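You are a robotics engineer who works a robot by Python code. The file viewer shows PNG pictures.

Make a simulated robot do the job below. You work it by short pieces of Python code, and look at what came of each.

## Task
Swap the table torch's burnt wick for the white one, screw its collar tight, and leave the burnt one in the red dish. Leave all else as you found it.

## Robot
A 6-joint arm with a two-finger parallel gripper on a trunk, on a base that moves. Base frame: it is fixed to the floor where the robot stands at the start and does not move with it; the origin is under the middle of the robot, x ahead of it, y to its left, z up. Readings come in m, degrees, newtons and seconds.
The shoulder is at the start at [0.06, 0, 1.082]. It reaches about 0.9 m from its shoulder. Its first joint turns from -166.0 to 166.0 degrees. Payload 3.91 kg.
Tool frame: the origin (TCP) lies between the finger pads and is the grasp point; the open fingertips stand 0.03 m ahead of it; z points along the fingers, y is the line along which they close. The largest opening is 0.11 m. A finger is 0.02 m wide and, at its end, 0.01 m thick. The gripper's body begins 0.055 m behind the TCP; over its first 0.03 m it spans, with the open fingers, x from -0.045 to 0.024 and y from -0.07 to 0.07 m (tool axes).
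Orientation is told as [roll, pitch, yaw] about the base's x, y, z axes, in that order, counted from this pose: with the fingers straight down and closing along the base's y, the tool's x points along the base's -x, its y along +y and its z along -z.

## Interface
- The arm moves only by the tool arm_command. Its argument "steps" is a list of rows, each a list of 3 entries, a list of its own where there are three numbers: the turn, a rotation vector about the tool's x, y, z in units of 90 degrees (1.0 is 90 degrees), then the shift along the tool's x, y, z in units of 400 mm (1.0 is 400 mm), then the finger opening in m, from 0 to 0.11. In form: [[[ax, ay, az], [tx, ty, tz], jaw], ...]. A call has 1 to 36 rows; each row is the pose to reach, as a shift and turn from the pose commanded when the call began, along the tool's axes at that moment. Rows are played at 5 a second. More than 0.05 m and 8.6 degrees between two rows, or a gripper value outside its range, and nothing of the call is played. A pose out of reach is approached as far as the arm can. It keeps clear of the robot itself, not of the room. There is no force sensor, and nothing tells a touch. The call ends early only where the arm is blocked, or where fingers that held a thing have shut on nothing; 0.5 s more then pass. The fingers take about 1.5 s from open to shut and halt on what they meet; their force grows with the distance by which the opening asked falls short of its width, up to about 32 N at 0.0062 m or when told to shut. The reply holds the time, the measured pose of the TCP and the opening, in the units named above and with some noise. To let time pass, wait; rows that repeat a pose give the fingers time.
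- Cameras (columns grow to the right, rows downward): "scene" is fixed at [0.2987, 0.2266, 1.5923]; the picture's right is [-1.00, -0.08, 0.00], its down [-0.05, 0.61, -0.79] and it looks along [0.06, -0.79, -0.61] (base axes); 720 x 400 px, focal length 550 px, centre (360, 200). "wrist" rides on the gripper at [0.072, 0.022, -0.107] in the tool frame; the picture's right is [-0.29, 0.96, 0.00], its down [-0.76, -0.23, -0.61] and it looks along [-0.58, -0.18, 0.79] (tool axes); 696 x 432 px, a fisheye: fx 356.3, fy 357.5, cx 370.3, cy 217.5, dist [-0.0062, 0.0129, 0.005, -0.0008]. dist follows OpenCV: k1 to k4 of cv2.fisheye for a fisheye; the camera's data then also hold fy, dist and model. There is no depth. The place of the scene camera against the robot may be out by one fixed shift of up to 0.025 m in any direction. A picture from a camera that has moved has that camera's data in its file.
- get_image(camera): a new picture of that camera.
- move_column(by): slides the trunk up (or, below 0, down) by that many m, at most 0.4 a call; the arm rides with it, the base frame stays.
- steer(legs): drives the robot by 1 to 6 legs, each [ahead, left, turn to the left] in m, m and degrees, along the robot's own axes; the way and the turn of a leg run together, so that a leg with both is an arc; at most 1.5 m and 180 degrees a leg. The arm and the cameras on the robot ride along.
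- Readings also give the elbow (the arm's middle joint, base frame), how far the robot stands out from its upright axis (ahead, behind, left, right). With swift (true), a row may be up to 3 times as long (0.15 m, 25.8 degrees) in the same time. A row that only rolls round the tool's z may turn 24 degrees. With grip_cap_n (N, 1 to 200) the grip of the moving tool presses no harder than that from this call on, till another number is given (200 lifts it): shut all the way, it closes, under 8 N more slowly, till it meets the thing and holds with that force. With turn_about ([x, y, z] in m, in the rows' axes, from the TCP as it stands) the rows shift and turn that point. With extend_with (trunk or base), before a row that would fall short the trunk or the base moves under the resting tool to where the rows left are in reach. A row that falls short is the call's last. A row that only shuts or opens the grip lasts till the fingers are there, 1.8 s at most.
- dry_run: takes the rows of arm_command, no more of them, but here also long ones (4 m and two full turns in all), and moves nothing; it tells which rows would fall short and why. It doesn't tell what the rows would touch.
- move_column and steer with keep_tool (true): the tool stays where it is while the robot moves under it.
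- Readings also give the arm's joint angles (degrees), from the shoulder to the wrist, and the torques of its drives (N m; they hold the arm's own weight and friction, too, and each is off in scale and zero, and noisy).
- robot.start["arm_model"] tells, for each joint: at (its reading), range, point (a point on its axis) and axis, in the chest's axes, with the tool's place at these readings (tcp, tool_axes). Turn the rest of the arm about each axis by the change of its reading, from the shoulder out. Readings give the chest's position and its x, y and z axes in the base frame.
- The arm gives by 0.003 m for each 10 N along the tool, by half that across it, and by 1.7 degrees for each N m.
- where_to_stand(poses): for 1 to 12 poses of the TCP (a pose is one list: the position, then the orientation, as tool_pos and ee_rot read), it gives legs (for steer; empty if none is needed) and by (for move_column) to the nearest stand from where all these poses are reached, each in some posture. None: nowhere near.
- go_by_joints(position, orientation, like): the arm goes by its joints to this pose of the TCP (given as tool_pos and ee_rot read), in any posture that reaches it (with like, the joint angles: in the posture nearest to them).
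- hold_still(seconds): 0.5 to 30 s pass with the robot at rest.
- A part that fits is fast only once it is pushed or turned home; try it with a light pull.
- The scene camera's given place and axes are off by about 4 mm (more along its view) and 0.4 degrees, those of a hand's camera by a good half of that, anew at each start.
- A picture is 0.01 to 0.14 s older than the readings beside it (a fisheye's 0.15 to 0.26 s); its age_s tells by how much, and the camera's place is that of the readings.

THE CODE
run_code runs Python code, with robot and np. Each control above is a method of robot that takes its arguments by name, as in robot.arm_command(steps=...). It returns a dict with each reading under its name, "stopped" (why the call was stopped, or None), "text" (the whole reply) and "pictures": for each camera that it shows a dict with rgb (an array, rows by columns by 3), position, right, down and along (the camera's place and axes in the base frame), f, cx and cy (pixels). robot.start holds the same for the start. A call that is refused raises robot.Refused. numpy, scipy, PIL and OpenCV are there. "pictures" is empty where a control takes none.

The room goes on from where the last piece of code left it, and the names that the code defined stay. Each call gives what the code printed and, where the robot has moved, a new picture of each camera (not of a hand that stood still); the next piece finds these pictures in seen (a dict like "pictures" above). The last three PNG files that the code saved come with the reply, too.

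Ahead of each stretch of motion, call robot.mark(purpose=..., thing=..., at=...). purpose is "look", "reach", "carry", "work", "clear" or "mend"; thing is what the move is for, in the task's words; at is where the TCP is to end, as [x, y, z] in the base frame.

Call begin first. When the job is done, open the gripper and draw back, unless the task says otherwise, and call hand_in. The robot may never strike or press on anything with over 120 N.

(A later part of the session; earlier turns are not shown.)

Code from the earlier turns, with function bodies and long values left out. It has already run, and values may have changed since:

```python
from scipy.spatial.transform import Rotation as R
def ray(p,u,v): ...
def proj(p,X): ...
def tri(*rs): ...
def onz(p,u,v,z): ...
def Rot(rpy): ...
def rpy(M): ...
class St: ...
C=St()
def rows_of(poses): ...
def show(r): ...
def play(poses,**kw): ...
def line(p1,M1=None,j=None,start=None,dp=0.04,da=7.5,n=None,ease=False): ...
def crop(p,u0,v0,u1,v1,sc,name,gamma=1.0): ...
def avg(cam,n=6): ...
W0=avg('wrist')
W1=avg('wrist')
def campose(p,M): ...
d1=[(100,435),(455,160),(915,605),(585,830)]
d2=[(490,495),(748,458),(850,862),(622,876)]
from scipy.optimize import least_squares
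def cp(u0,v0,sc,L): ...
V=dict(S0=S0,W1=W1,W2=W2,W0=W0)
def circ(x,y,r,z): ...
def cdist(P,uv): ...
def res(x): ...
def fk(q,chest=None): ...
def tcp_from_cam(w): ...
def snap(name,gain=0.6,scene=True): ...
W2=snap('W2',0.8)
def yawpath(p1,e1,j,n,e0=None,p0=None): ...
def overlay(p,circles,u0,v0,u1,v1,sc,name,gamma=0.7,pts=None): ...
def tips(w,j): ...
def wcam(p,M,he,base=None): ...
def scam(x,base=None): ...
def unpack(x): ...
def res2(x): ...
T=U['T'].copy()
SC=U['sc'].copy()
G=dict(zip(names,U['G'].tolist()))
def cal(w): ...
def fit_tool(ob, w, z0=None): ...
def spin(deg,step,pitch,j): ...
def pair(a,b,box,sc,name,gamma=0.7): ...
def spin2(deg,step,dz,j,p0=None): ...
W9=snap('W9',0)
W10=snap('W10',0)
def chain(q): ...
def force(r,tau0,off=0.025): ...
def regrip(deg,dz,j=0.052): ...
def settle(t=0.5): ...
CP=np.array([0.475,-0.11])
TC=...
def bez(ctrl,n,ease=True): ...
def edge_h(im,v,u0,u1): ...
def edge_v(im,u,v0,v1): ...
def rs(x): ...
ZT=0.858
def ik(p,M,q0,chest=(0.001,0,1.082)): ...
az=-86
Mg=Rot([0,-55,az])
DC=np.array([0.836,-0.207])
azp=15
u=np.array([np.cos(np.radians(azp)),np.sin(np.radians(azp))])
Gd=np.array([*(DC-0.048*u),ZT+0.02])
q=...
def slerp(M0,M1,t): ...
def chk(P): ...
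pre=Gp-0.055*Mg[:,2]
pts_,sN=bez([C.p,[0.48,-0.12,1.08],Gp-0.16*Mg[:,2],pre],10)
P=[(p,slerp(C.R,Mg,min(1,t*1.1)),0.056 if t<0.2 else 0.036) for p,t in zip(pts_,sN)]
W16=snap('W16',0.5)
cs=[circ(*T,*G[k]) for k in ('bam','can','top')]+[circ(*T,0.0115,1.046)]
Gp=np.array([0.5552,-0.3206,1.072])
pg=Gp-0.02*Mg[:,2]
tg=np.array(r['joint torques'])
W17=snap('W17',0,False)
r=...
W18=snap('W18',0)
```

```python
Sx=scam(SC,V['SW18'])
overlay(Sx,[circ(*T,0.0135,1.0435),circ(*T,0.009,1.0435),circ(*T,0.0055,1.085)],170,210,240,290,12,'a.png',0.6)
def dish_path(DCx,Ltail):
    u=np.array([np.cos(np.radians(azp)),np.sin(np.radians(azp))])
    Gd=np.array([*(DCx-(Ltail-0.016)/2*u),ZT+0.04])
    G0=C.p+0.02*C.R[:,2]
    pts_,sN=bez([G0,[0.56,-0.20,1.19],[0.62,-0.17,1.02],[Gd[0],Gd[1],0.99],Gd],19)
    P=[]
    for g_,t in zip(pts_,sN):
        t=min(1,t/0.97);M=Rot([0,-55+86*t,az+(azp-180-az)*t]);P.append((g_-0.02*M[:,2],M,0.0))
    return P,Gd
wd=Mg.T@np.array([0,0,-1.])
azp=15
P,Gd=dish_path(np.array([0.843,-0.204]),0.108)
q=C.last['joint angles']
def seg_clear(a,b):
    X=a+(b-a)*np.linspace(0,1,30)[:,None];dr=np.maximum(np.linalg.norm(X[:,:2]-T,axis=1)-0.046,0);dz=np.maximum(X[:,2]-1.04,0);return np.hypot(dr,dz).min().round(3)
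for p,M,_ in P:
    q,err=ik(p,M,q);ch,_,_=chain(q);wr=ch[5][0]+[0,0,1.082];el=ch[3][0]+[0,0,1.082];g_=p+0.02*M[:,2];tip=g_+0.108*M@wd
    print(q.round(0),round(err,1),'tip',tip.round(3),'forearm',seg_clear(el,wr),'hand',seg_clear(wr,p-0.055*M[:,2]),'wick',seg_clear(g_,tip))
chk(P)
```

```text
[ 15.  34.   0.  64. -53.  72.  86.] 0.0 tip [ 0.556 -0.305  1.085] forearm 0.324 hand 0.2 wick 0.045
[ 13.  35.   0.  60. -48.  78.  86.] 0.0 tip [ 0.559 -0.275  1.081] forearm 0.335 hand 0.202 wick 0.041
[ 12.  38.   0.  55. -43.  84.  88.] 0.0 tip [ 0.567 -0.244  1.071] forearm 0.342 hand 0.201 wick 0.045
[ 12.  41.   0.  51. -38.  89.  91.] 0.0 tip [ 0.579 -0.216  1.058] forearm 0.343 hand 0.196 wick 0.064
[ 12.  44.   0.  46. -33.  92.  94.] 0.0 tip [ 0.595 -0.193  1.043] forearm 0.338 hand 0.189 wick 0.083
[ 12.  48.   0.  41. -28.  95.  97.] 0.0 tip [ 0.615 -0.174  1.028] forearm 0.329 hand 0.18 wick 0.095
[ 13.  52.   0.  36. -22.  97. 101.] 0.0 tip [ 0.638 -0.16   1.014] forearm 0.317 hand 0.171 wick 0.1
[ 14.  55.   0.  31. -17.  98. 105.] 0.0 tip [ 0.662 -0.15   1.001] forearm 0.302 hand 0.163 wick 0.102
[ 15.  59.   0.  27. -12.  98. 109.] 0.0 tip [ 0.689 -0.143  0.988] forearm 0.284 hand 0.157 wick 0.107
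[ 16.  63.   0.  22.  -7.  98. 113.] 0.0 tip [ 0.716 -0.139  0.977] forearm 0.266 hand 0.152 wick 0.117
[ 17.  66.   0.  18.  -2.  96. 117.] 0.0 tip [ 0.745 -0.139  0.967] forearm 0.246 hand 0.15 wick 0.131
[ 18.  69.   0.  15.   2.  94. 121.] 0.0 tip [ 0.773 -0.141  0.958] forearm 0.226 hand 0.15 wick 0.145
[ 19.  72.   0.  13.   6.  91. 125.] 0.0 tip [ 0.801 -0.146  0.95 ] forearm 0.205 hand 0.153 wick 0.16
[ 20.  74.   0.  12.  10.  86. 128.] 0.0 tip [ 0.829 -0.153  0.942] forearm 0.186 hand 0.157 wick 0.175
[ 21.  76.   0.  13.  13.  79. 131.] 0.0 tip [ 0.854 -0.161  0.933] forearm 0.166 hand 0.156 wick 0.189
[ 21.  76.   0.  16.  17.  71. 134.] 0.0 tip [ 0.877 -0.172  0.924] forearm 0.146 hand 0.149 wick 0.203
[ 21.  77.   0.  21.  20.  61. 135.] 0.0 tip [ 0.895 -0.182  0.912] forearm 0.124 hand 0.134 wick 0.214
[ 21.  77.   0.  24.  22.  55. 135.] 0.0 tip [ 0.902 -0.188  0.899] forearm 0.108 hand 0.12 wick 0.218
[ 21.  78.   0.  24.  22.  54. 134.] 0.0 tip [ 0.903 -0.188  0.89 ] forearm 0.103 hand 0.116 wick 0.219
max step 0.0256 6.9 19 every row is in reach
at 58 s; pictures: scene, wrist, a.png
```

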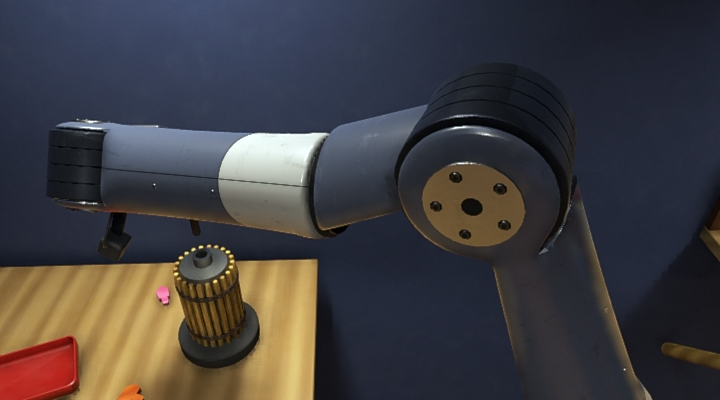

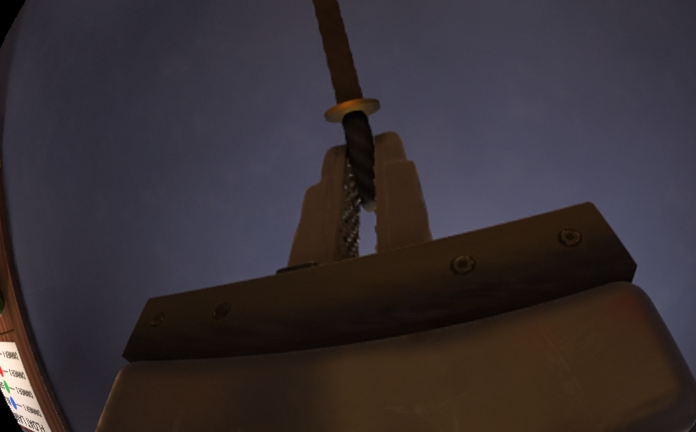

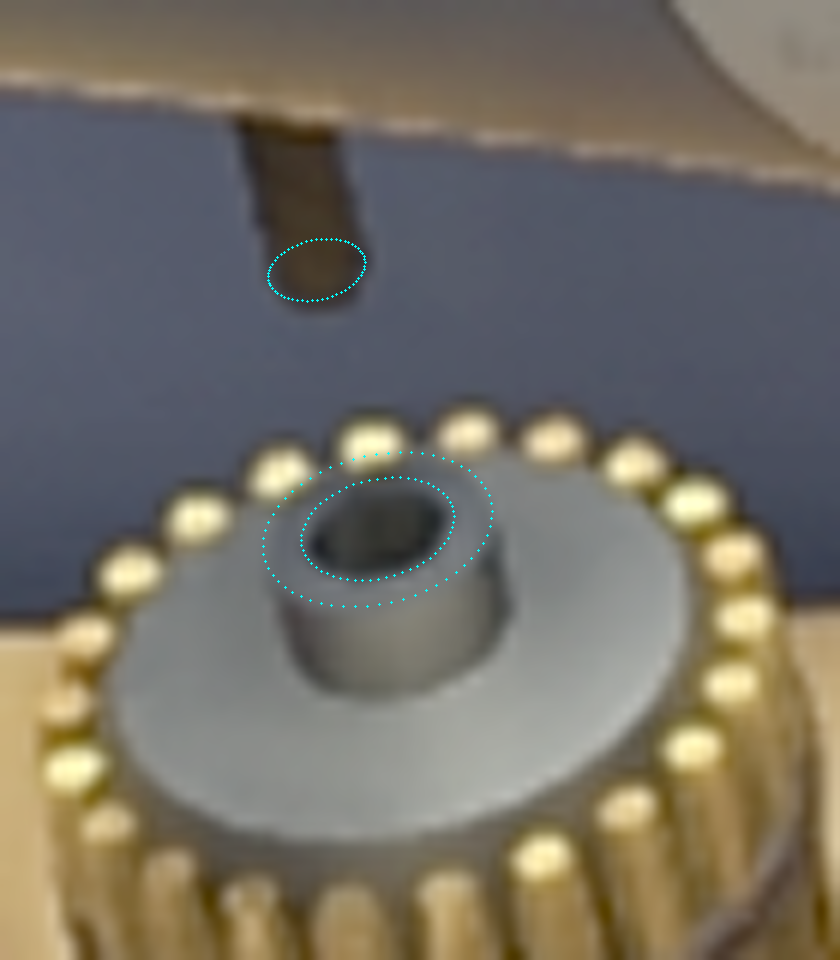

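```python
u=np.array([np.cos(np.radians(azp)),np.sin(np.radians(azp))]);DC=np.array([0.843,-0.204])
Gd=np.array([*(DC-0.047*u),0.90]);G0=C.p+0.02*C.R[:,2]
pts_,sN=bez([G0,[0.555,-0.20,1.19],[0.59,-0.17,1.0],[Gd[0]-0.015,Gd[1],0.965],Gd],17)
P=[]
for g_,t in zip(pts_,sN):
    t=min(1,t/0.97);M=Rot([0,-55+86*t,az+(azp-180-az)*t]);P.append((g_-0.02*M[:,2],M,0.0))
q=C.last['joint angles'];mn=[]
for p,M,_ in P:
    q,err=ik(p,M,q);ch,_,_=chain(q);wr=ch[5][0]+[0,0,1.082];el=ch[3][0]+[0,0,1.082];g_=p+0.02*M[:,2];tip=g_+0.111*M@wd
    mn.append([q[3],tip[2],seg_clear(el,wr),seg_clear(wr,p-0.055*M[:,2]),seg_clear(g_,tip)])
print(np.min(mn,0));chk(P)
if np.min(mn,0)[3]>0.1 and np.min(mn,0)[4]>0.03:
    r=play(P);settle();W19=snap('W19',0.5)
    crop(W19,0,0,696,432,2,'b.png',0.7);crop(V['SW19'],0,240,240,400,5,'a.png',0.7)
```

```text
[24.5088  0.8923  0.104   0.116   0.036 ]
max step 0.0283 7.8 17 every row is in reach
{'t': 62.1, 'stopped': None, 'tool_pos': [0.7881, -0.2188, 0.9168], 'ee_rot': [0.4, 30.9, -164.7], 'gripper_width': 0.0106, 'joint angles': [21.4, 77.4, 0.0, 24.2, 21.8, 54.5, 134.3], 'joint torques': [-0.06, -26.22, -0.21, -7.23, 0.37, -0.34, 0.05]}
{'t': 62.6, 'stopped': None, 'tool_pos': [0.7881, -0.2188, 0.9169], 'ee_rot': [0.4, 30.9, -164.7], 'gripper_width': 0.0106, 'joint angles': [21.4, 77.4, 0.0, 24.2, 21.8, 54.5, 134.3], 'joint torques': [-0.24, -25.95, -0.07, -7.75, 0.36, -0.35, 0.07]}
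cmd [ 0.7877 -0.2188  0.9171] [   0.   31. -165.] | cam [ 0.7868 -0.218   0.917 ] [   0.4    30.75 -164.64] | fk [ 0.7898 -0.2192  0.918 ] [   0.44   30.98 -164.57]
at 63 s; pictures: scene, wrist, b.png, a.png
```

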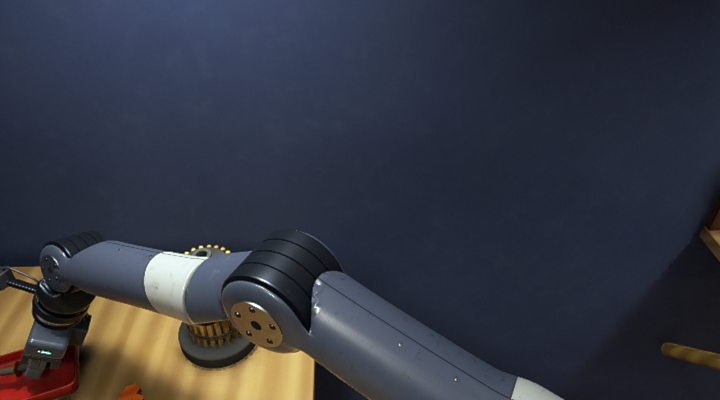

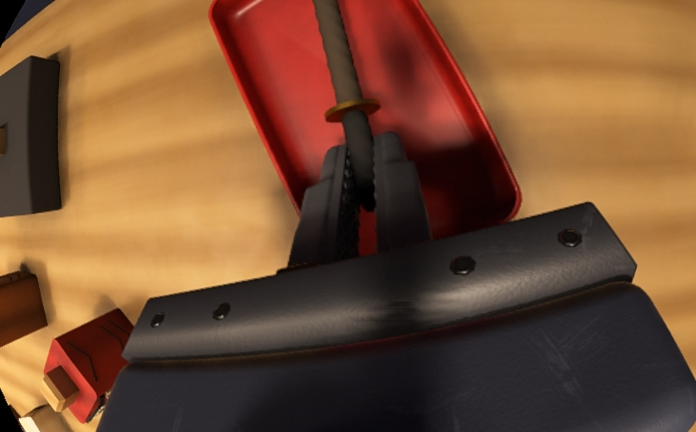

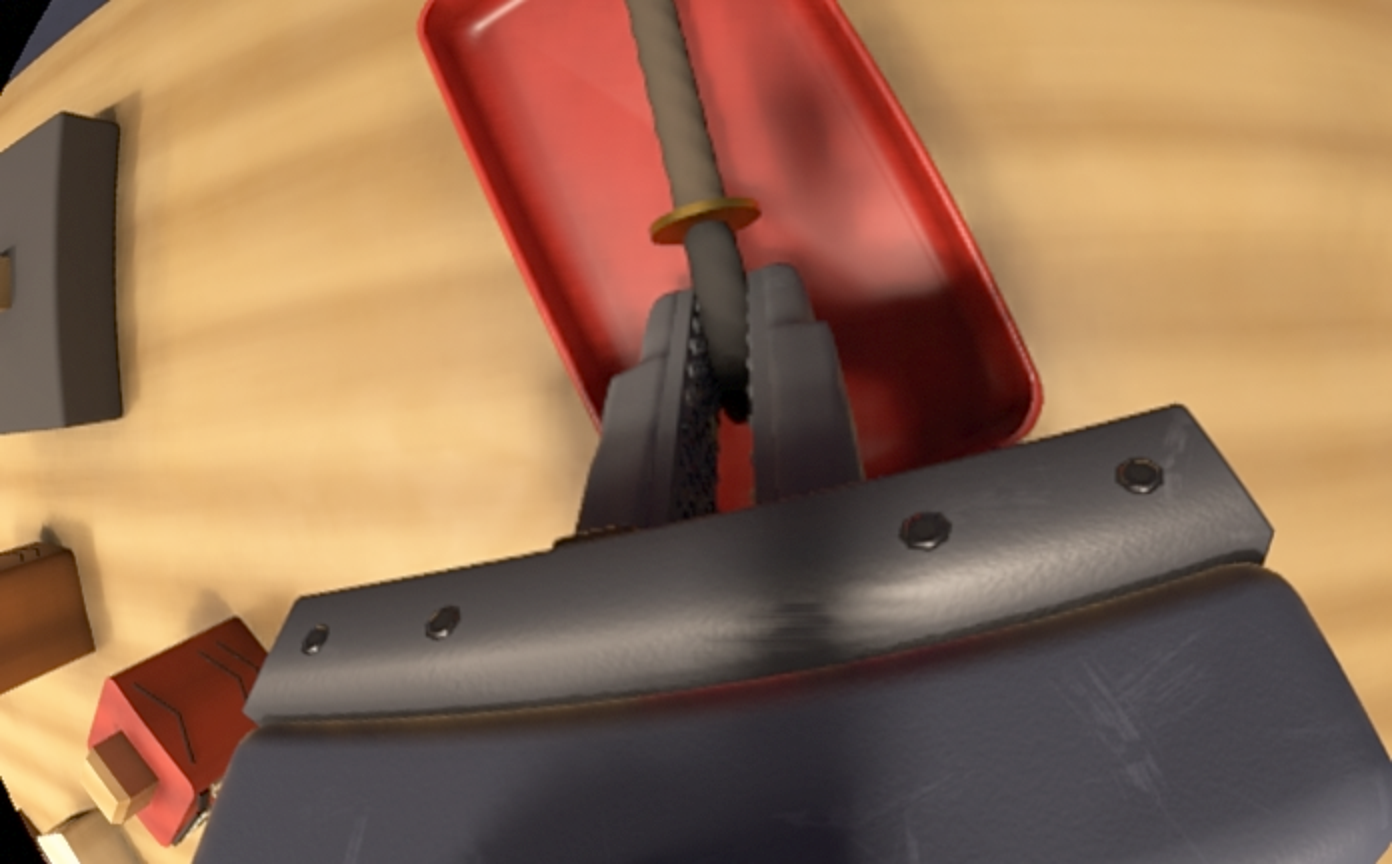

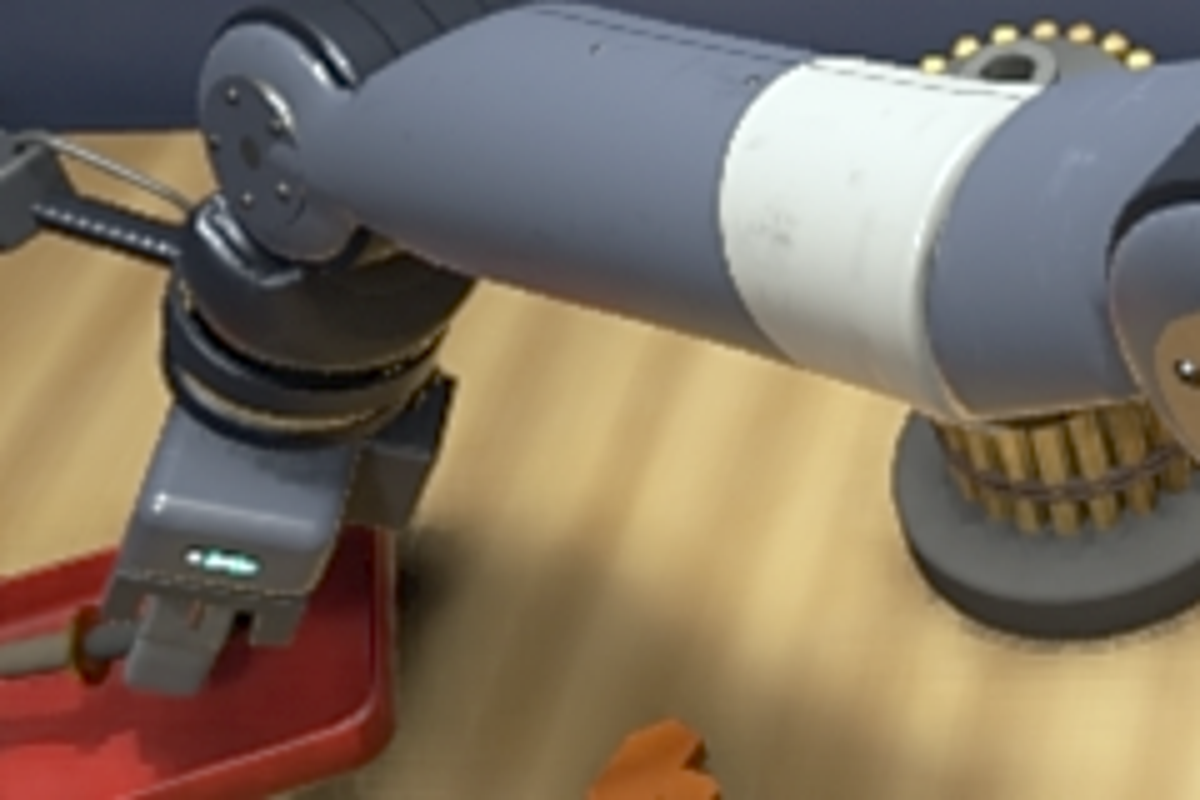

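```python
print(onz(cal(W19),208,8,0.874),onz(cal(W19),523,212,0.874))
t0=np.array(C.last['joint torques'])
p=C.p+[0,0,-0.0225]
r=play([(C.p+[0,0,-0.011],C.R,0.0),(C.p+[0,0,-0.019],C.R,0.0),(p,C.R,0.0)]);print(force(r,t0).round(1))
robot.mark(purpose="clear",thing="burnt wick",at=(p+[-0.03,0,0.06]).tolist())
r=play([(C.p,C.R,0.028),(C.p+[-0.003,0,0.012],C.R,0.028),(C.p+[-0.012,0,0.04],C.R,0.028)])
W20=snap('W20',0)
crop(W20,0,0,696,432,2,'b.png',0.7);crop(V['SW20'],0,240,240,400,5,'a.png',0.7)
```

```text
[ 0.8976 -0.1149  0.874 ] [ 0.779 -0.29   0.874]
{'t': 63.6, 'stopped': None, 'tool_pos': [0.7883, -0.2172, 0.8964], 'ee_rot': [0.4, 30.8, -164.7], 'gripper_width': 0.0106, 'joint angles': [21.3, 79.0, 0.0, 24.6, 22.3, 52.7, 133.5], 'joint torques': [-0.5, -26.58, -0.08, -7.52, 0.46, -0.42, 0.05]}
[-0.5 -0.3  0.1]
{'t': 64.9, 'stopped': None, 'tool_pos': [0.7763, -0.2188, 0.9362], 'ee_rot': [0.4, 30.8, -164.7], 'gripper_width': 0.0283, 'joint angles': [21.8, 73.2, 0.0, 29.3, 22.1, 53.8, 133.6], 'joint torques': [0.18, -24.72, -0.3, -7.78, 0.34, -0.3, 0.07]}
cmd [ 0.7756 -0.2186  0.9345] [   0.14   30.94 -164.88] | cam [ 0.776  -0.2177  0.9376] [   0.4    30.71 -164.7 ] | fk [ 0.7783 -0.22    0.938 ] [   0.47   30.92 -164.68]
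at 65 s; pictures: scene, wrist, b.png, a.png
```

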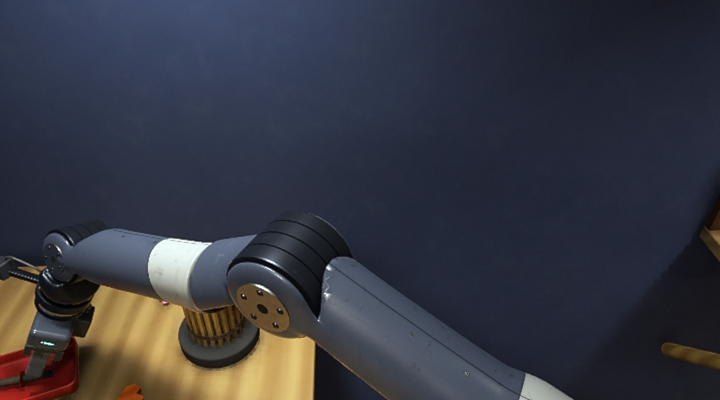

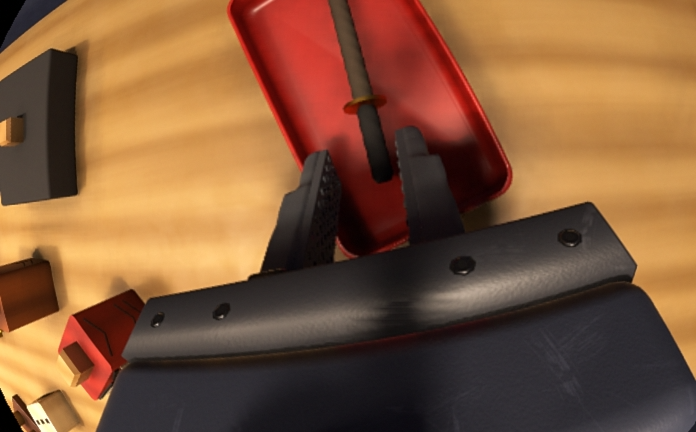

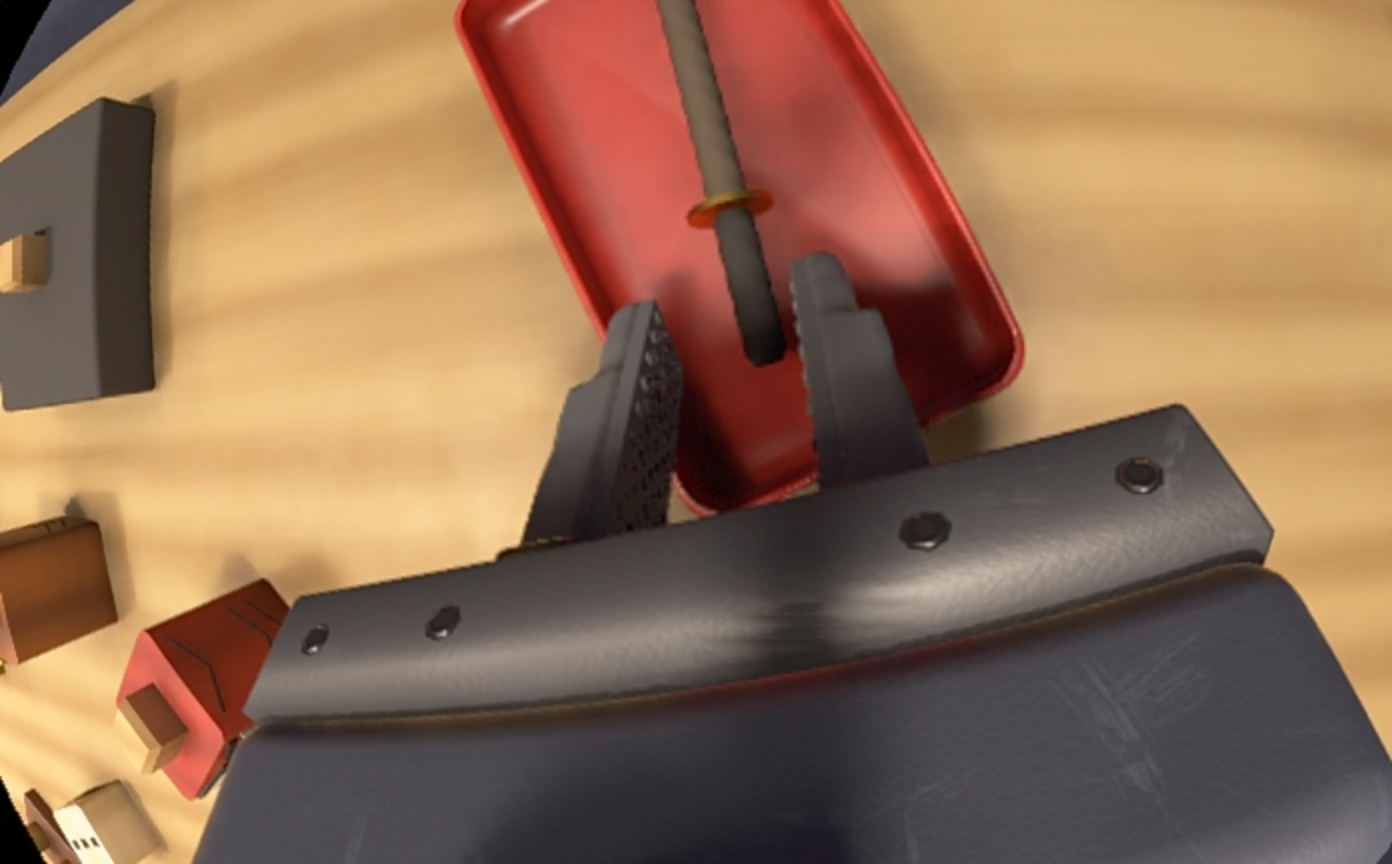

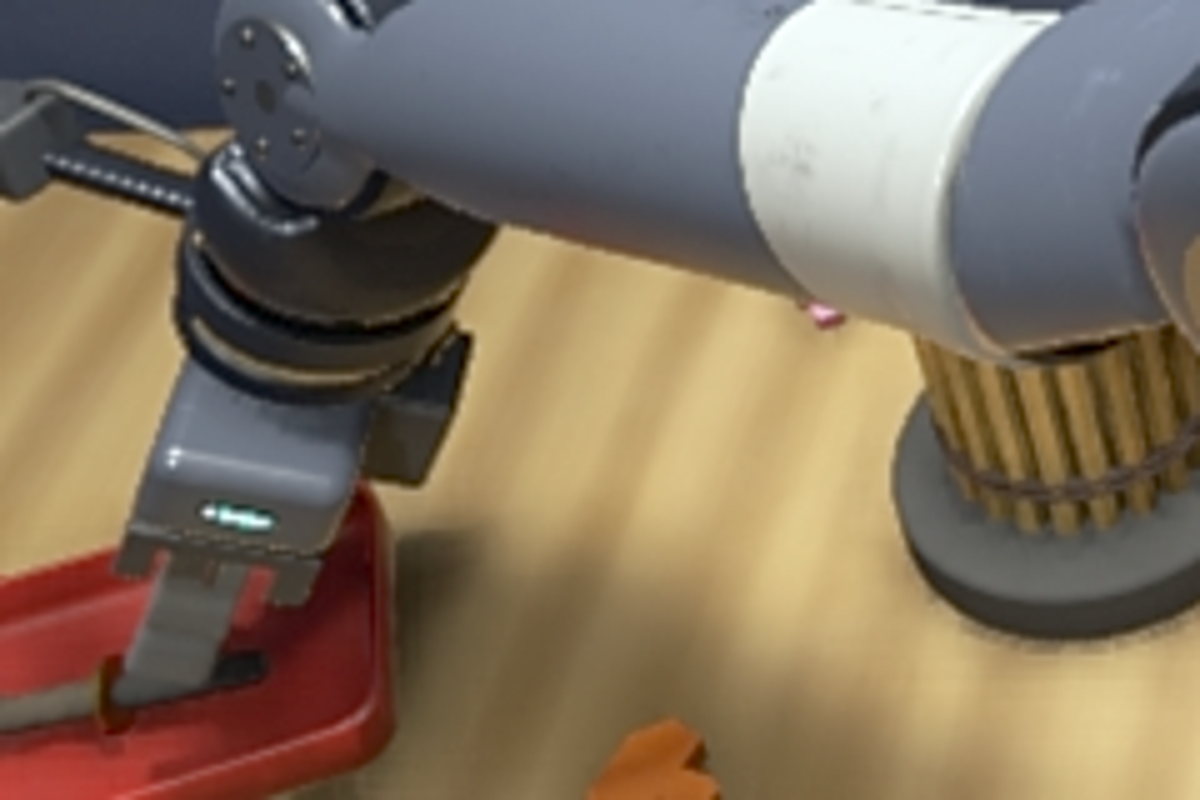

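```python
print([onz(cal(W2),535+a/10,45+b/10,z) for a,b,z in ((335,295,0.866),(597,595,0.96),(727,750,1.0))])
WW=np.array([0.408,0.305]);Mw=Rot([0,0,-100])
pts_,sN=bez([C.p,[0.68,-0.19,1.08],[0.50,0.0,1.13],[0.43,0.27,1.12],[*WW,1.065]],19)
P=[(p,slerp(C.R,Mw,min(1,t*1.05)),0.034) for p,t in zip(pts_,sN)]
q=C.last['joint angles']
for p,M,_ in P[::2]:
    q,err=ik(p,M,q);ch,_,_=chain(q);wr=ch[5][0]+[0,0,1.082];el=ch[3][0]+[0,0,1.082]
    print(q.round(0),round(err,1),p.round(3),seg_clear(el,wr),seg_clear(wr,p))
chk(P)
```

```text
[array([0.4064, 0.3111, 0.866 ]), array([0.4072, 0.3106, 0.96  ]), array([0.4071, 0.3119, 1.    ])]
[ 22.  70.   0.  33.  22.  54. 132.] 0.0 [ 0.765 -0.215  0.949] 0.122 0.119
[ 21.  58.   0.  47.  21.  56. 126.] 0.0 [ 0.718 -0.188  1.002] 0.165 0.132
[ 18.  46.   0.  60.  18.  57. 121.] 0.0 [ 0.665 -0.141  1.043] 0.218 0.156
[ 13.  37.   0.  71.  15.  58. 120.] 0.0 [ 0.614 -0.083  1.072] 0.275 0.2
[  6.  29.   0.  79.  11.  60. 121.] 0.0 [ 0.567 -0.019  1.091] 0.337 0.261
[ -3.  23.   0.  84.   7.  63. 125.] 0.0 [0.525 0.05  1.102] 0.403 0.332
[-14.  21.   0.  86.   4.  66. 129.] 0.0 [0.486 0.122 1.106] 0.473 0.408
[-26.  22.   0.  84.   1.  69. 134.] 0.0 [0.452 0.197 1.103] 0.544 0.486
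[-37.  27.   0.  80.   0.  72. 138.] 0.0 [0.422 0.272 1.087] 0.603 0.563
[-41.  30.   0.  80.  -0.  70. 141.] 0.0 [0.408 0.305 1.065] 0.619 0.597
max step 0.041 4.3 19 every row is in reach
at 65 s; pictures: scene, wrist
```

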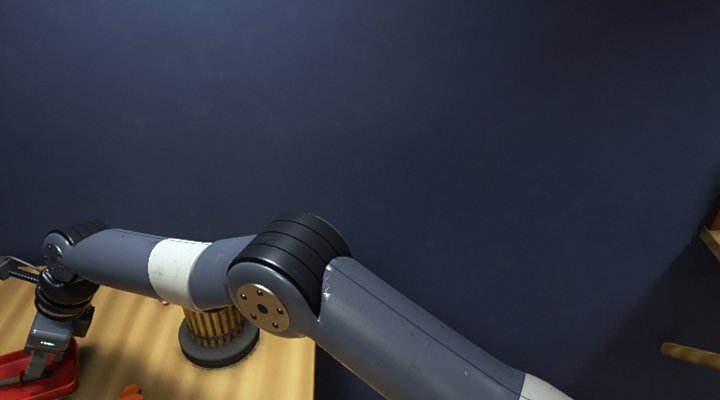

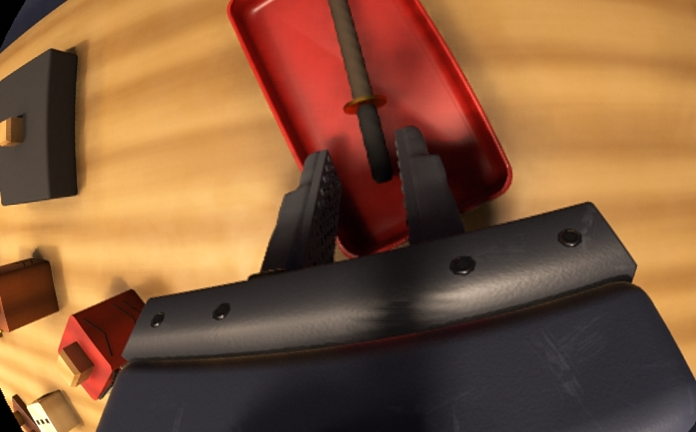

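```python
WW=np.array([0.407,0.311])
pts_,sN=bez([C.p,[0.68,-0.19,1.08],[0.50,0.0,1.13],[0.43,0.275,1.12],[*WW,1.06]],19)
P=[(p,slerp(C.R,Mw,min(1,t*1.05)),0.034) for p,t in zip(pts_,sN)]
robot.mark(purpose="reach",thing="white wick",at=[*WW,0.997])
r=play(P);settle();W21=snap('W21',0.7)
cs=[circ(*WW,0.012,0.96),circ(*WW,0.0055,1.0)]
overlay(cal(W21),cs,270,20,470,220,5,'b.png',0.9,pts=tips(W21,0.034))
crop(V['SW21'],0,200,300,400,4,'a.png',0.8)
```

```text
{'t': 69.9, 'stopped': None, 'tool_pos': [0.4046, 0.3095, 1.0587], 'ee_rot': [-0.1, 0.0, -100.1], 'gripper_width': 0.0342, 'joint angles': [-41.7, 30.4, 0.0, 80.2, 0.1, 69.4, 141.7], 'joint torques': [0.16, -14.39, -0.45, -7.12, -0.03, 0.17, 0.07]}
{'t': 70.4, 'stopped': None, 'tool_pos': [0.4051, 0.3095, 1.0589], 'ee_rot': [-0.1, 0.0, -100.1], 'gripper_width': 0.0342, 'joint angles': [-41.7, 30.4, 0.0, 80.1, 0.1, 69.5, 141.7], 'joint torques': [-0.32, -14.6, -0.13, -6.61, 0.03, 0.05, 0.12]}
cmd [0.407 0.311 1.06 ] [   0.    0. -100.] | cam [0.404  0.3093 1.06  ] [   0.01   -0.06 -100.04] | fk [0.4056 0.3096 1.0587] [  -0.09    0.06 -100.04]
at 70 s; pictures: scene, wrist, b.png, a.png
```

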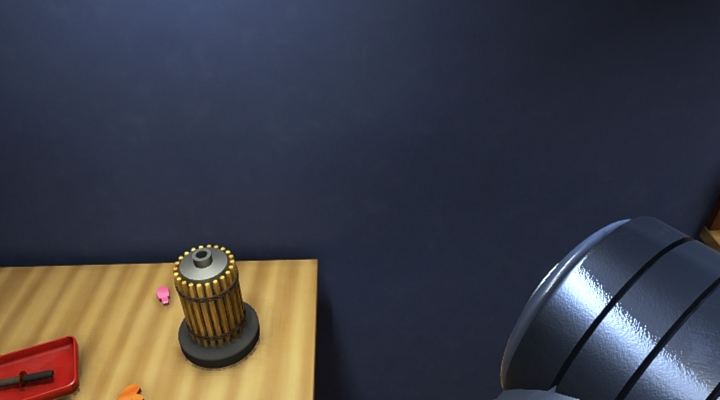

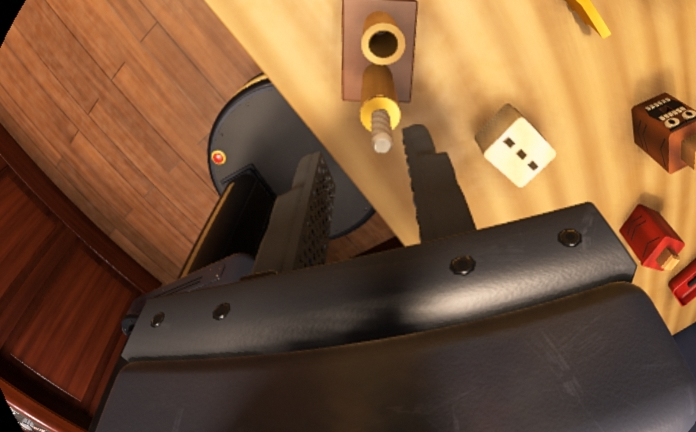

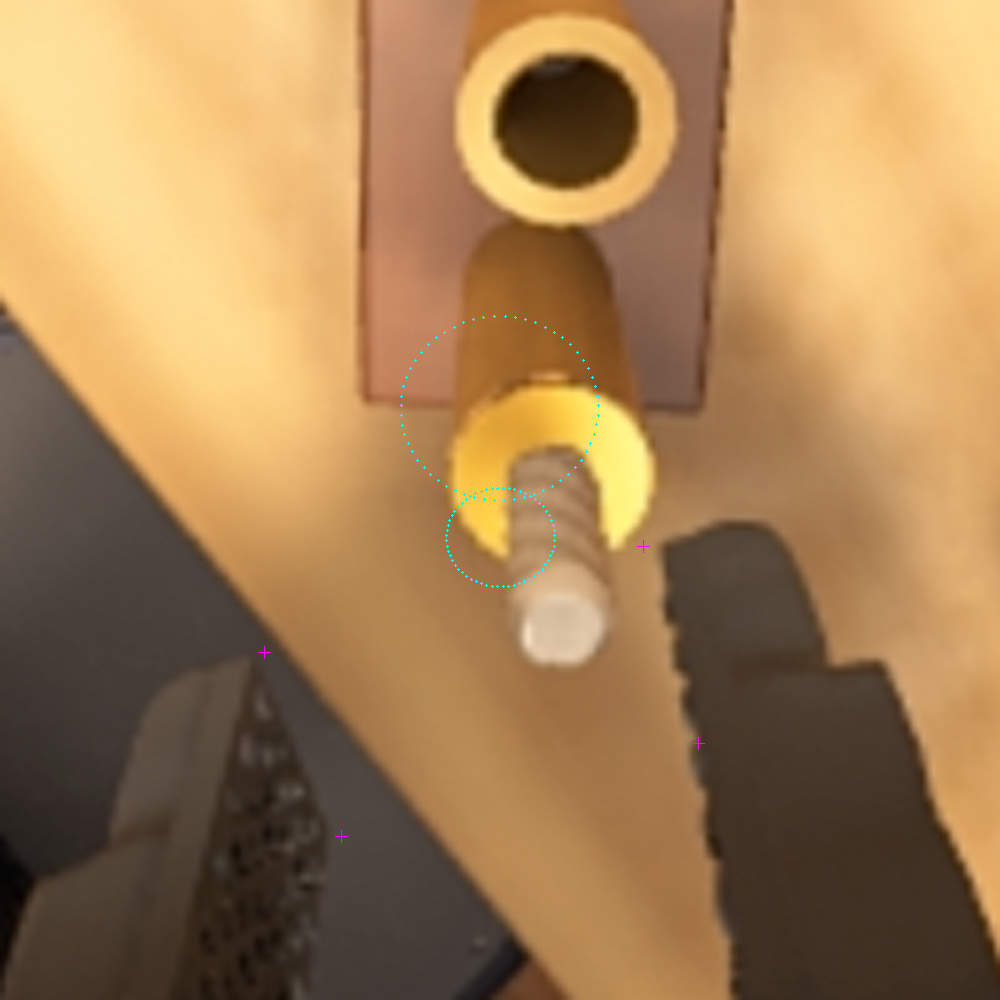

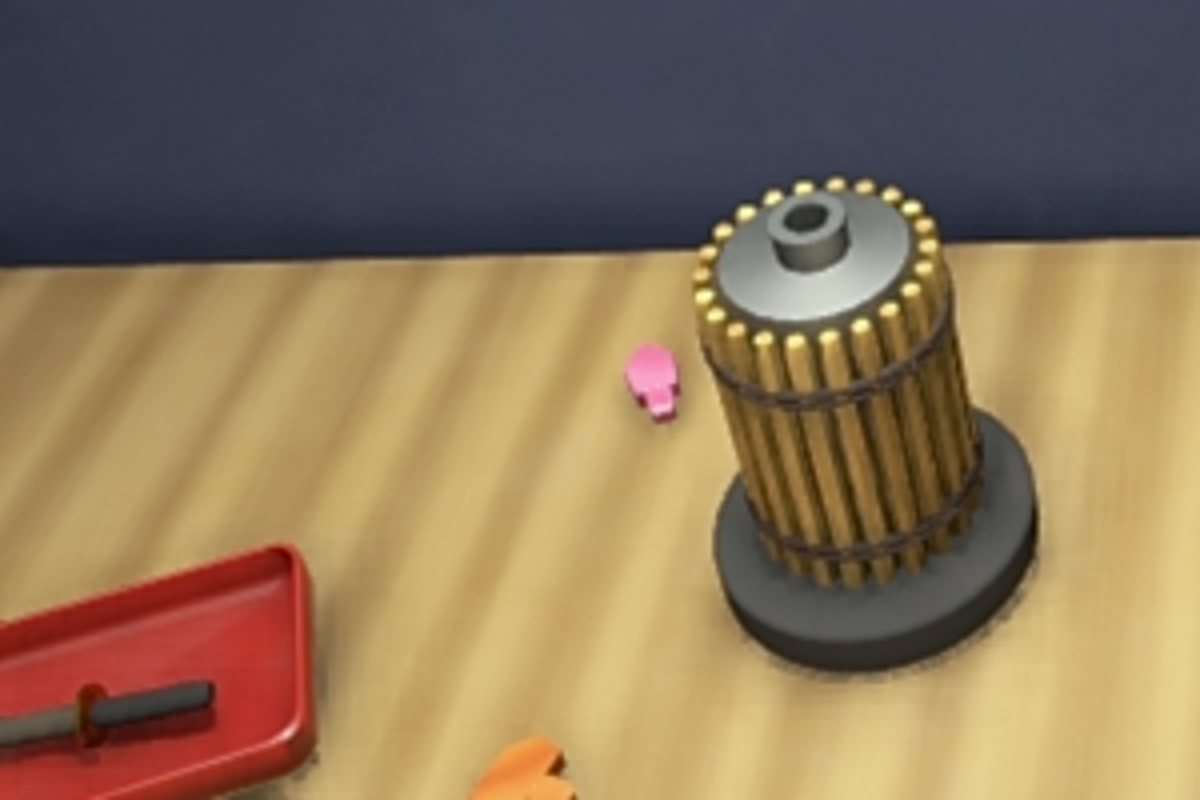

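```python
c=cal(W21)
fl=(270+553/5,20+476/5);tp=(270+562/5,20+630/5)
print(tri(ray(c,*fl),ray(cal(W2),535+59.7,45+59.5)),tri(ray(c,*tp),ray(cal(W2),535+72.7,45+75)))
for z in (0.955,0.96,0.965,0.97):
    print(z,onz(c,*fl,z),onz(c,*tp,z+0.041),np.linalg.norm(onz(c,270+452/5,20+476/5,z)-onz(c,270+654/5,20+476/5,z)))
c17=cal(W16);print('flange dia at torch',np.linalg.norm(onz(c17,260+372/5,20+400/5,1.047)-onz(c17,260+600/5,20+342/5,1.047)), [ (lambda o,d:o+d*(-0.3206-o[1])/d[1])(*ray(c17,260+a/5,20+b/5)) for a,b in ((372,402),(600,342),(585,775))])
print(onz(c,270+365/5,20+402/5,0.866),onz(c,270+702/5,20+410/5,0.866),onz(cal(W0),596+440/5,90+268/5,0.866))
```

```text
(array([0.4084, 0.3027, 0.9666]), [0.0014747284381225762, 0.0014747284381226046]) (array([0.4081, 0.3022, 1.0074]), [0.0012511960300121009, 0.001251196030012112])
0.955 [0.4082 0.2984 0.955 ] [0.4072 0.2969 0.996 ] 0.02562234096601723
0.96 [0.409  0.3002 0.96  ] [0.4082 0.2992 1.001 ] 0.025020921548199328
0.965 [0.4097 0.302  0.965 ] [0.4091 0.3014 1.006 ] 0.024419502130381406
0.97 [0.4104 0.3038 0.97  ] [0.41   0.3037 1.011 ] 0.02381808271256338
flange dia at torch 0.023655674650507247 [array([ 0.5428, -0.3206,  1.046 ]), array([ 0.5669, -0.3206,  1.0462]), array([ 0.5546, -0.3206,  1.0891])]
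[0.3721 0.2941 0.866 ] [0.4246 0.2659 0.866 ] [0.429  0.2747 0.866 ]
at 70 s; pictures: none, as the robot has not moved
```

```python
WW=np.array([0.4099,0.3027])
r=play([(np.array([0.4085,0.305,1.048]),Mw,0.034),(np.array([*WW,1.027]),Mw,0.028),(np.array([*WW,1.011]),Mw,0.028),(np.array([*WW,1.004]),Mw,0.028)]);settle();W22=snap('W22',0.0)
cs=[circ(*WW,0.012,0.967),circ(*WW,0.0055,1.008)]
overlay(cal(W22),cs,290,90,450,250,6,'b.png',0.9,pts=np.array([W22['tcp']+W22['M'][:,2]*d for d in (-0.005,0.037)]))
```

```text
{'t': 71.5, 'stopped': None, 'tool_pos': [0.4111, 0.3023, 1.005], 'ee_rot': [-0.1, -0.1, -100.2], 'gripper_width': 0.0282, 'joint angles': [-40.6, 34.7, 0.0, 84.1, 0.1, 61.2, 140.7], 'joint torques': [-0.65, -15.33, -0.15, -5.99, 0.01, 0.01, 0.1]}
{'t': 72.0, 'stopped': None, 'tool_pos': [0.411, 0.3023, 1.0052], 'ee_rot': [-0.1, -0.1, -100.1], 'gripper_width': 0.0282, 'joint angles': [-40.6, 34.7, 0.0, 84.1, 0.1, 61.2, 140.7], 'joint torques': [-0.27, -15.93, -0.18, -6.16, 0.02, 0.08, 0.11]}
cmd [0.4099 0.3027 1.004 ] [   0.    0. -100.] | cam [0.4095 0.3021 1.0055] [   0.02   -0.1  -100.03] | fk [0.4115 0.3029 1.0035] [  -0.08    0.06 -100.15]
at 72 s; pictures: scene, wrist, b.png
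```

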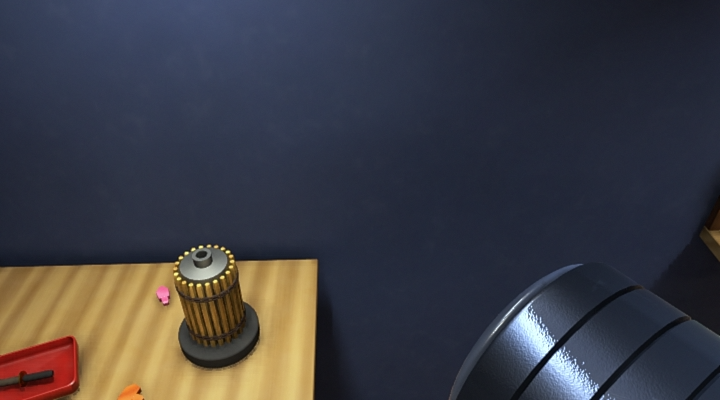

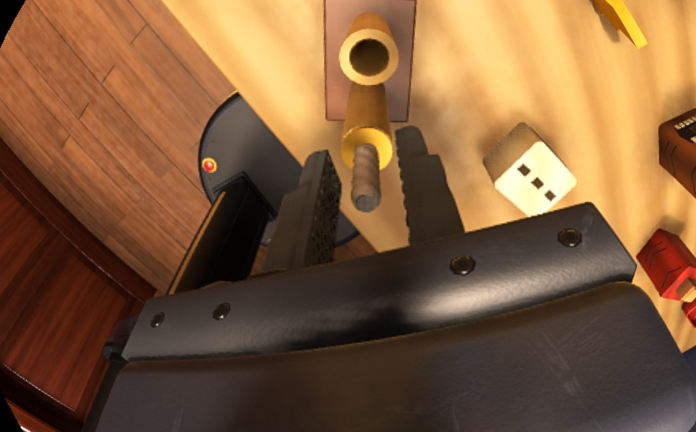

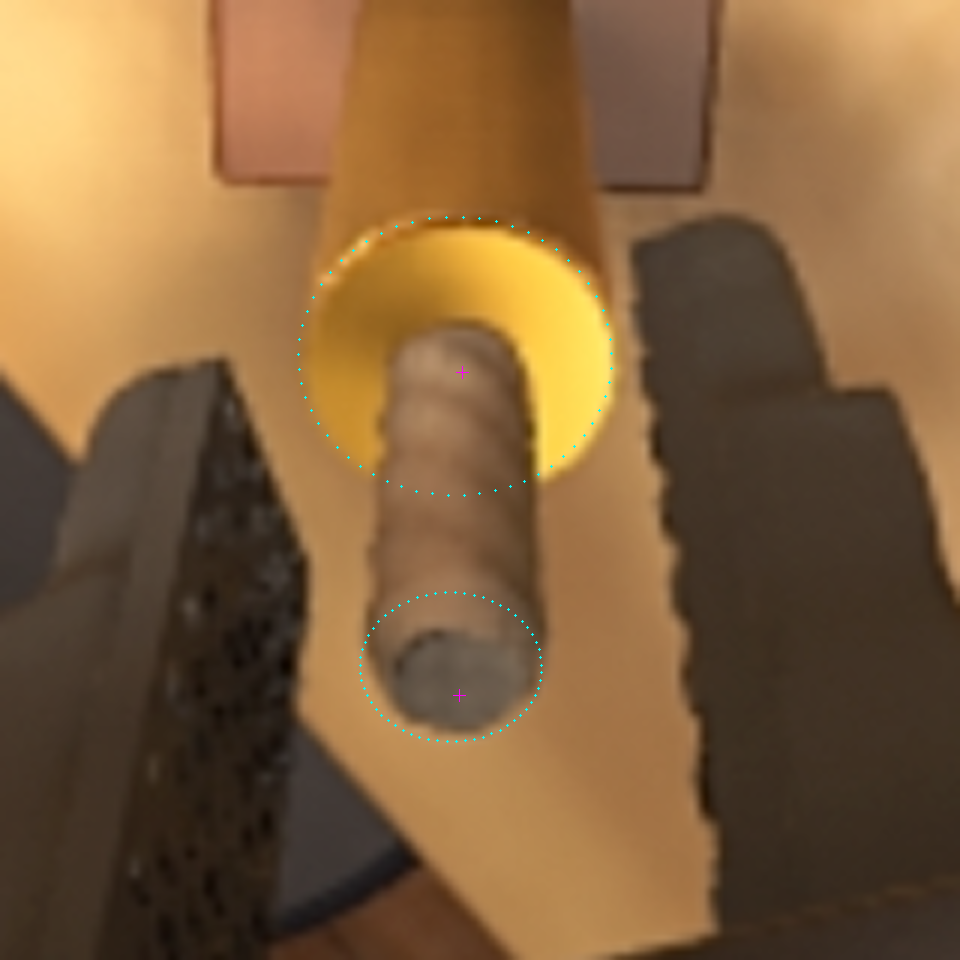

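```python
t0=np.array(C.last['joint torques'])
r=play([(C.p,C.R,0.0)],grip_cap_n=20);print(force(r,t0).round(1))
W23=snap('W23',0,False)
robot.mark(purpose="carry",thing="white wick",at=[*TC,1.085])
p=C.p.copy()
if 0.006<r['gripper_width']<0.014:
    r=play([(p+[0,0,z],C.R,0.0) for z in (0.006,0.018,0.036,0.058,0.08,0.1,0.118)])
W24=snap('W24',0,False)
pair(W23,W24,(260,0,480,260),3,'b.png',0.8)
Mi=Rot([0,0,-174])
pts_,sN=bez([C.p,[0.45,0.26,1.2],[0.60,-0.05,1.2],[*TC,1.19]],18)
P=[(p,slerp(C.R,Mi,t),0.0) for p,t in zip(pts_,sN)];chk(P)
print(ik(P[-1][0],Mi,[33,50,0,30,0,100,140]))
```

```text
{'t': 73.5, 'stopped': None, 'tool_pos': [0.4114, 0.3018, 1.0049], 'ee_rot': [0.0, 0.1, -100.1], 'gripper_width': 0.0108, 'joint angles': [-40.6, 34.6, 0.0, 84.3, 0.1, 60.9, 140.6], 'joint torques': [-0.68, -14.58, -0.18, -6.04, 0.05, 0.24, 0.1]}
[0.5 0.2 0.6]
cmd [0.4099 0.3027 1.004 ] [   0.    0. -100.] | cam [0.4092 0.3026 1.0043] [   0.08    0.05 -100.03] | fk [0.4114 0.3027 1.0033] [   0.05    0.21 -100.05]
{'t': 75.4, 'stopped': None, 'tool_pos': [0.4094, 0.303, 1.1224], 'ee_rot': [0.0, -0.3, -100.0], 'gripper_width': 0.0108, 'joint angles': [-40.9, 26.9, 0.0, 73.9, -0.2, 79.3, 141.0], 'joint torques': [0.16, -14.27, -0.28, -7.47, -0.01, 0.17, 0.08]}
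cmd [0.4099 0.3027 1.122 ] [   0.    0. -100.] | cam [0.4092 0.3032 1.1246] [  -0.03   -0.27 -100.05] | fk [0.4101 0.3035 1.1211] [   0.08   -0.2  -100.06]
max step 0.0408 4.5 18 every row is in reach
(array([ 32.9384,  49.1358,   0.    ,  26.8728,   0.0015, 103.9787,
       141.062 ]), np.float64(1.8782269906510087e-13))
at 75 s; pictures: scene, wrist, b.png
```

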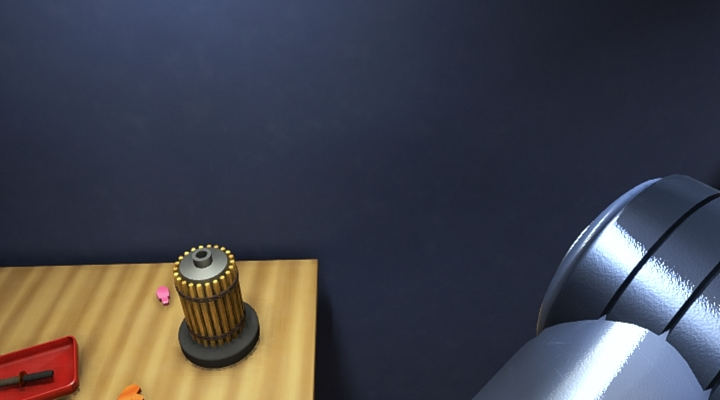

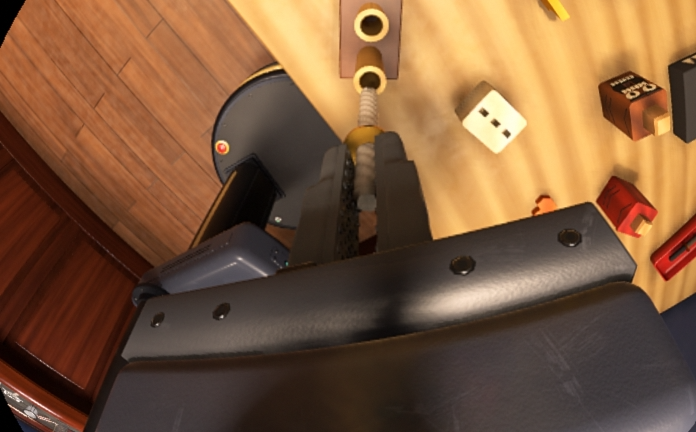

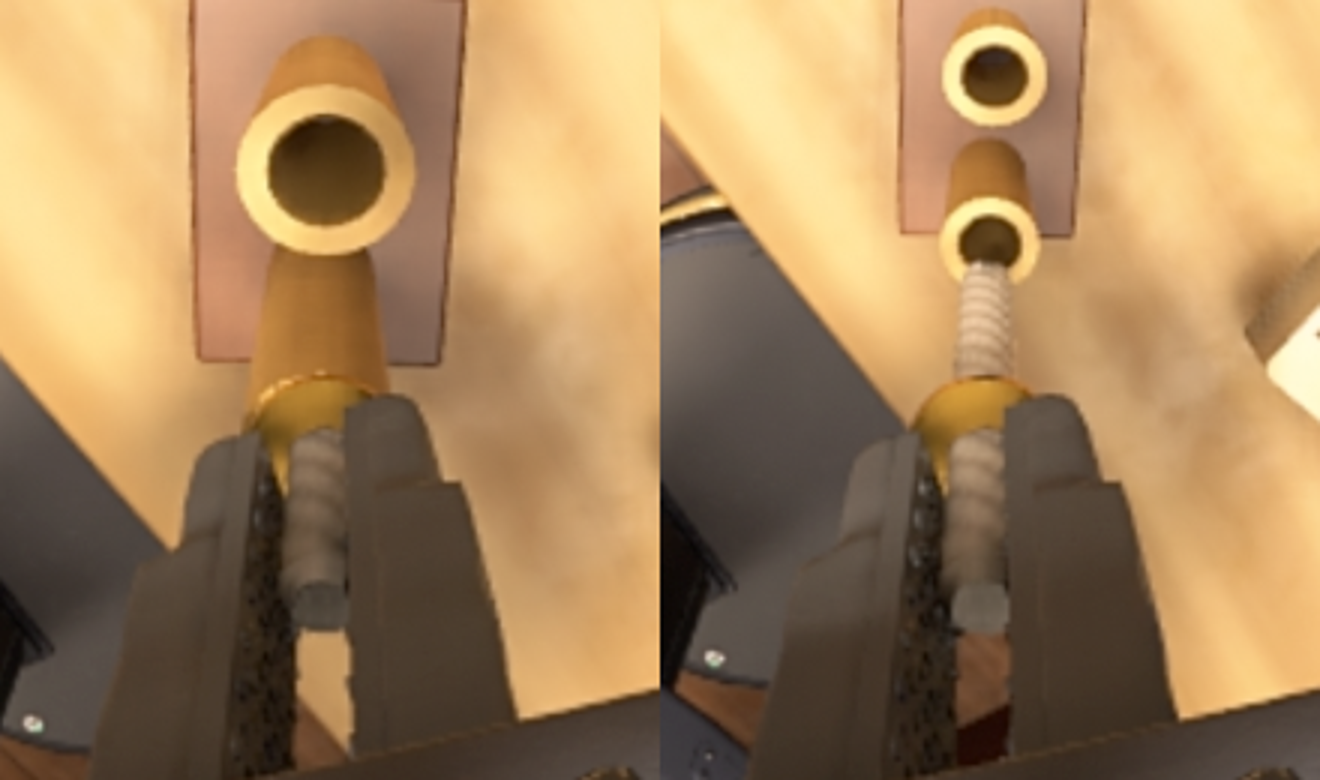

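```python
pts_,sN=bez([C.p,[0.45,0.26,1.2],[0.60,-0.05,1.2],[*TC,1.185]],18)
P=[(p,slerp(C.R,Mi,t),0.0) for p,t in zip(pts_,sN)]
r=play(P);settle();W25=snap('W25',0.0)
ztip=W25['tcp'][2]-0.124
cs=[circ(*T,0.0135,1.045),circ(*T,0.008,1.045)]
overlay(cal(W25),cs,320,35,420,135,10,'b.png',0.8)
overlay(scam(SC,V['SW25']),[circ(*T,0.008,1.0435),circ(*T,0.0055,ztip-0.0015),circ(*T,0.012,ztip+0.086-0.0015)],155,180,245,280,10,'a.png',0.8)
```

```text
{'t': 80.6, 'stopped': None, 'tool_pos': [0.5566, -0.3204, 1.1854], 'ee_rot': [0.1, 0.1, -173.9], 'gripper_width': 0.0108, 'joint angles': [32.7, 49.2, 0.0, 27.5, 0.0, 103.1, 141.2], 'joint torques': [-0.64, -20.85, -0.08, -7.2, -0.04, 0.15, 0.14]}
{'t': 81.1, 'stopped': None, 'tool_pos': [0.5579, -0.3187, 1.1855], 'ee_rot': [0.1, 0.0, -173.9], 'gripper_width': 0.0108, 'joint angles': [32.7, 49.3, 0.0, 27.4, -0.1, 103.2, 141.2], 'joint torques': [-0.36, -20.41, -0.14, -7.84, -0.02, 0.14, 0.06]}
cmd [ 0.5557 -0.3204  1.185 ] [   0.    0. -174.] | cam [ 0.5552 -0.3175  1.1857] [   0.05   -0.05 -173.9 ] | fk [ 0.5568 -0.3194  1.1851] [   0.13    0.01 -173.92]
at 81 s; pictures: scene, wrist, b.png, a.png
```

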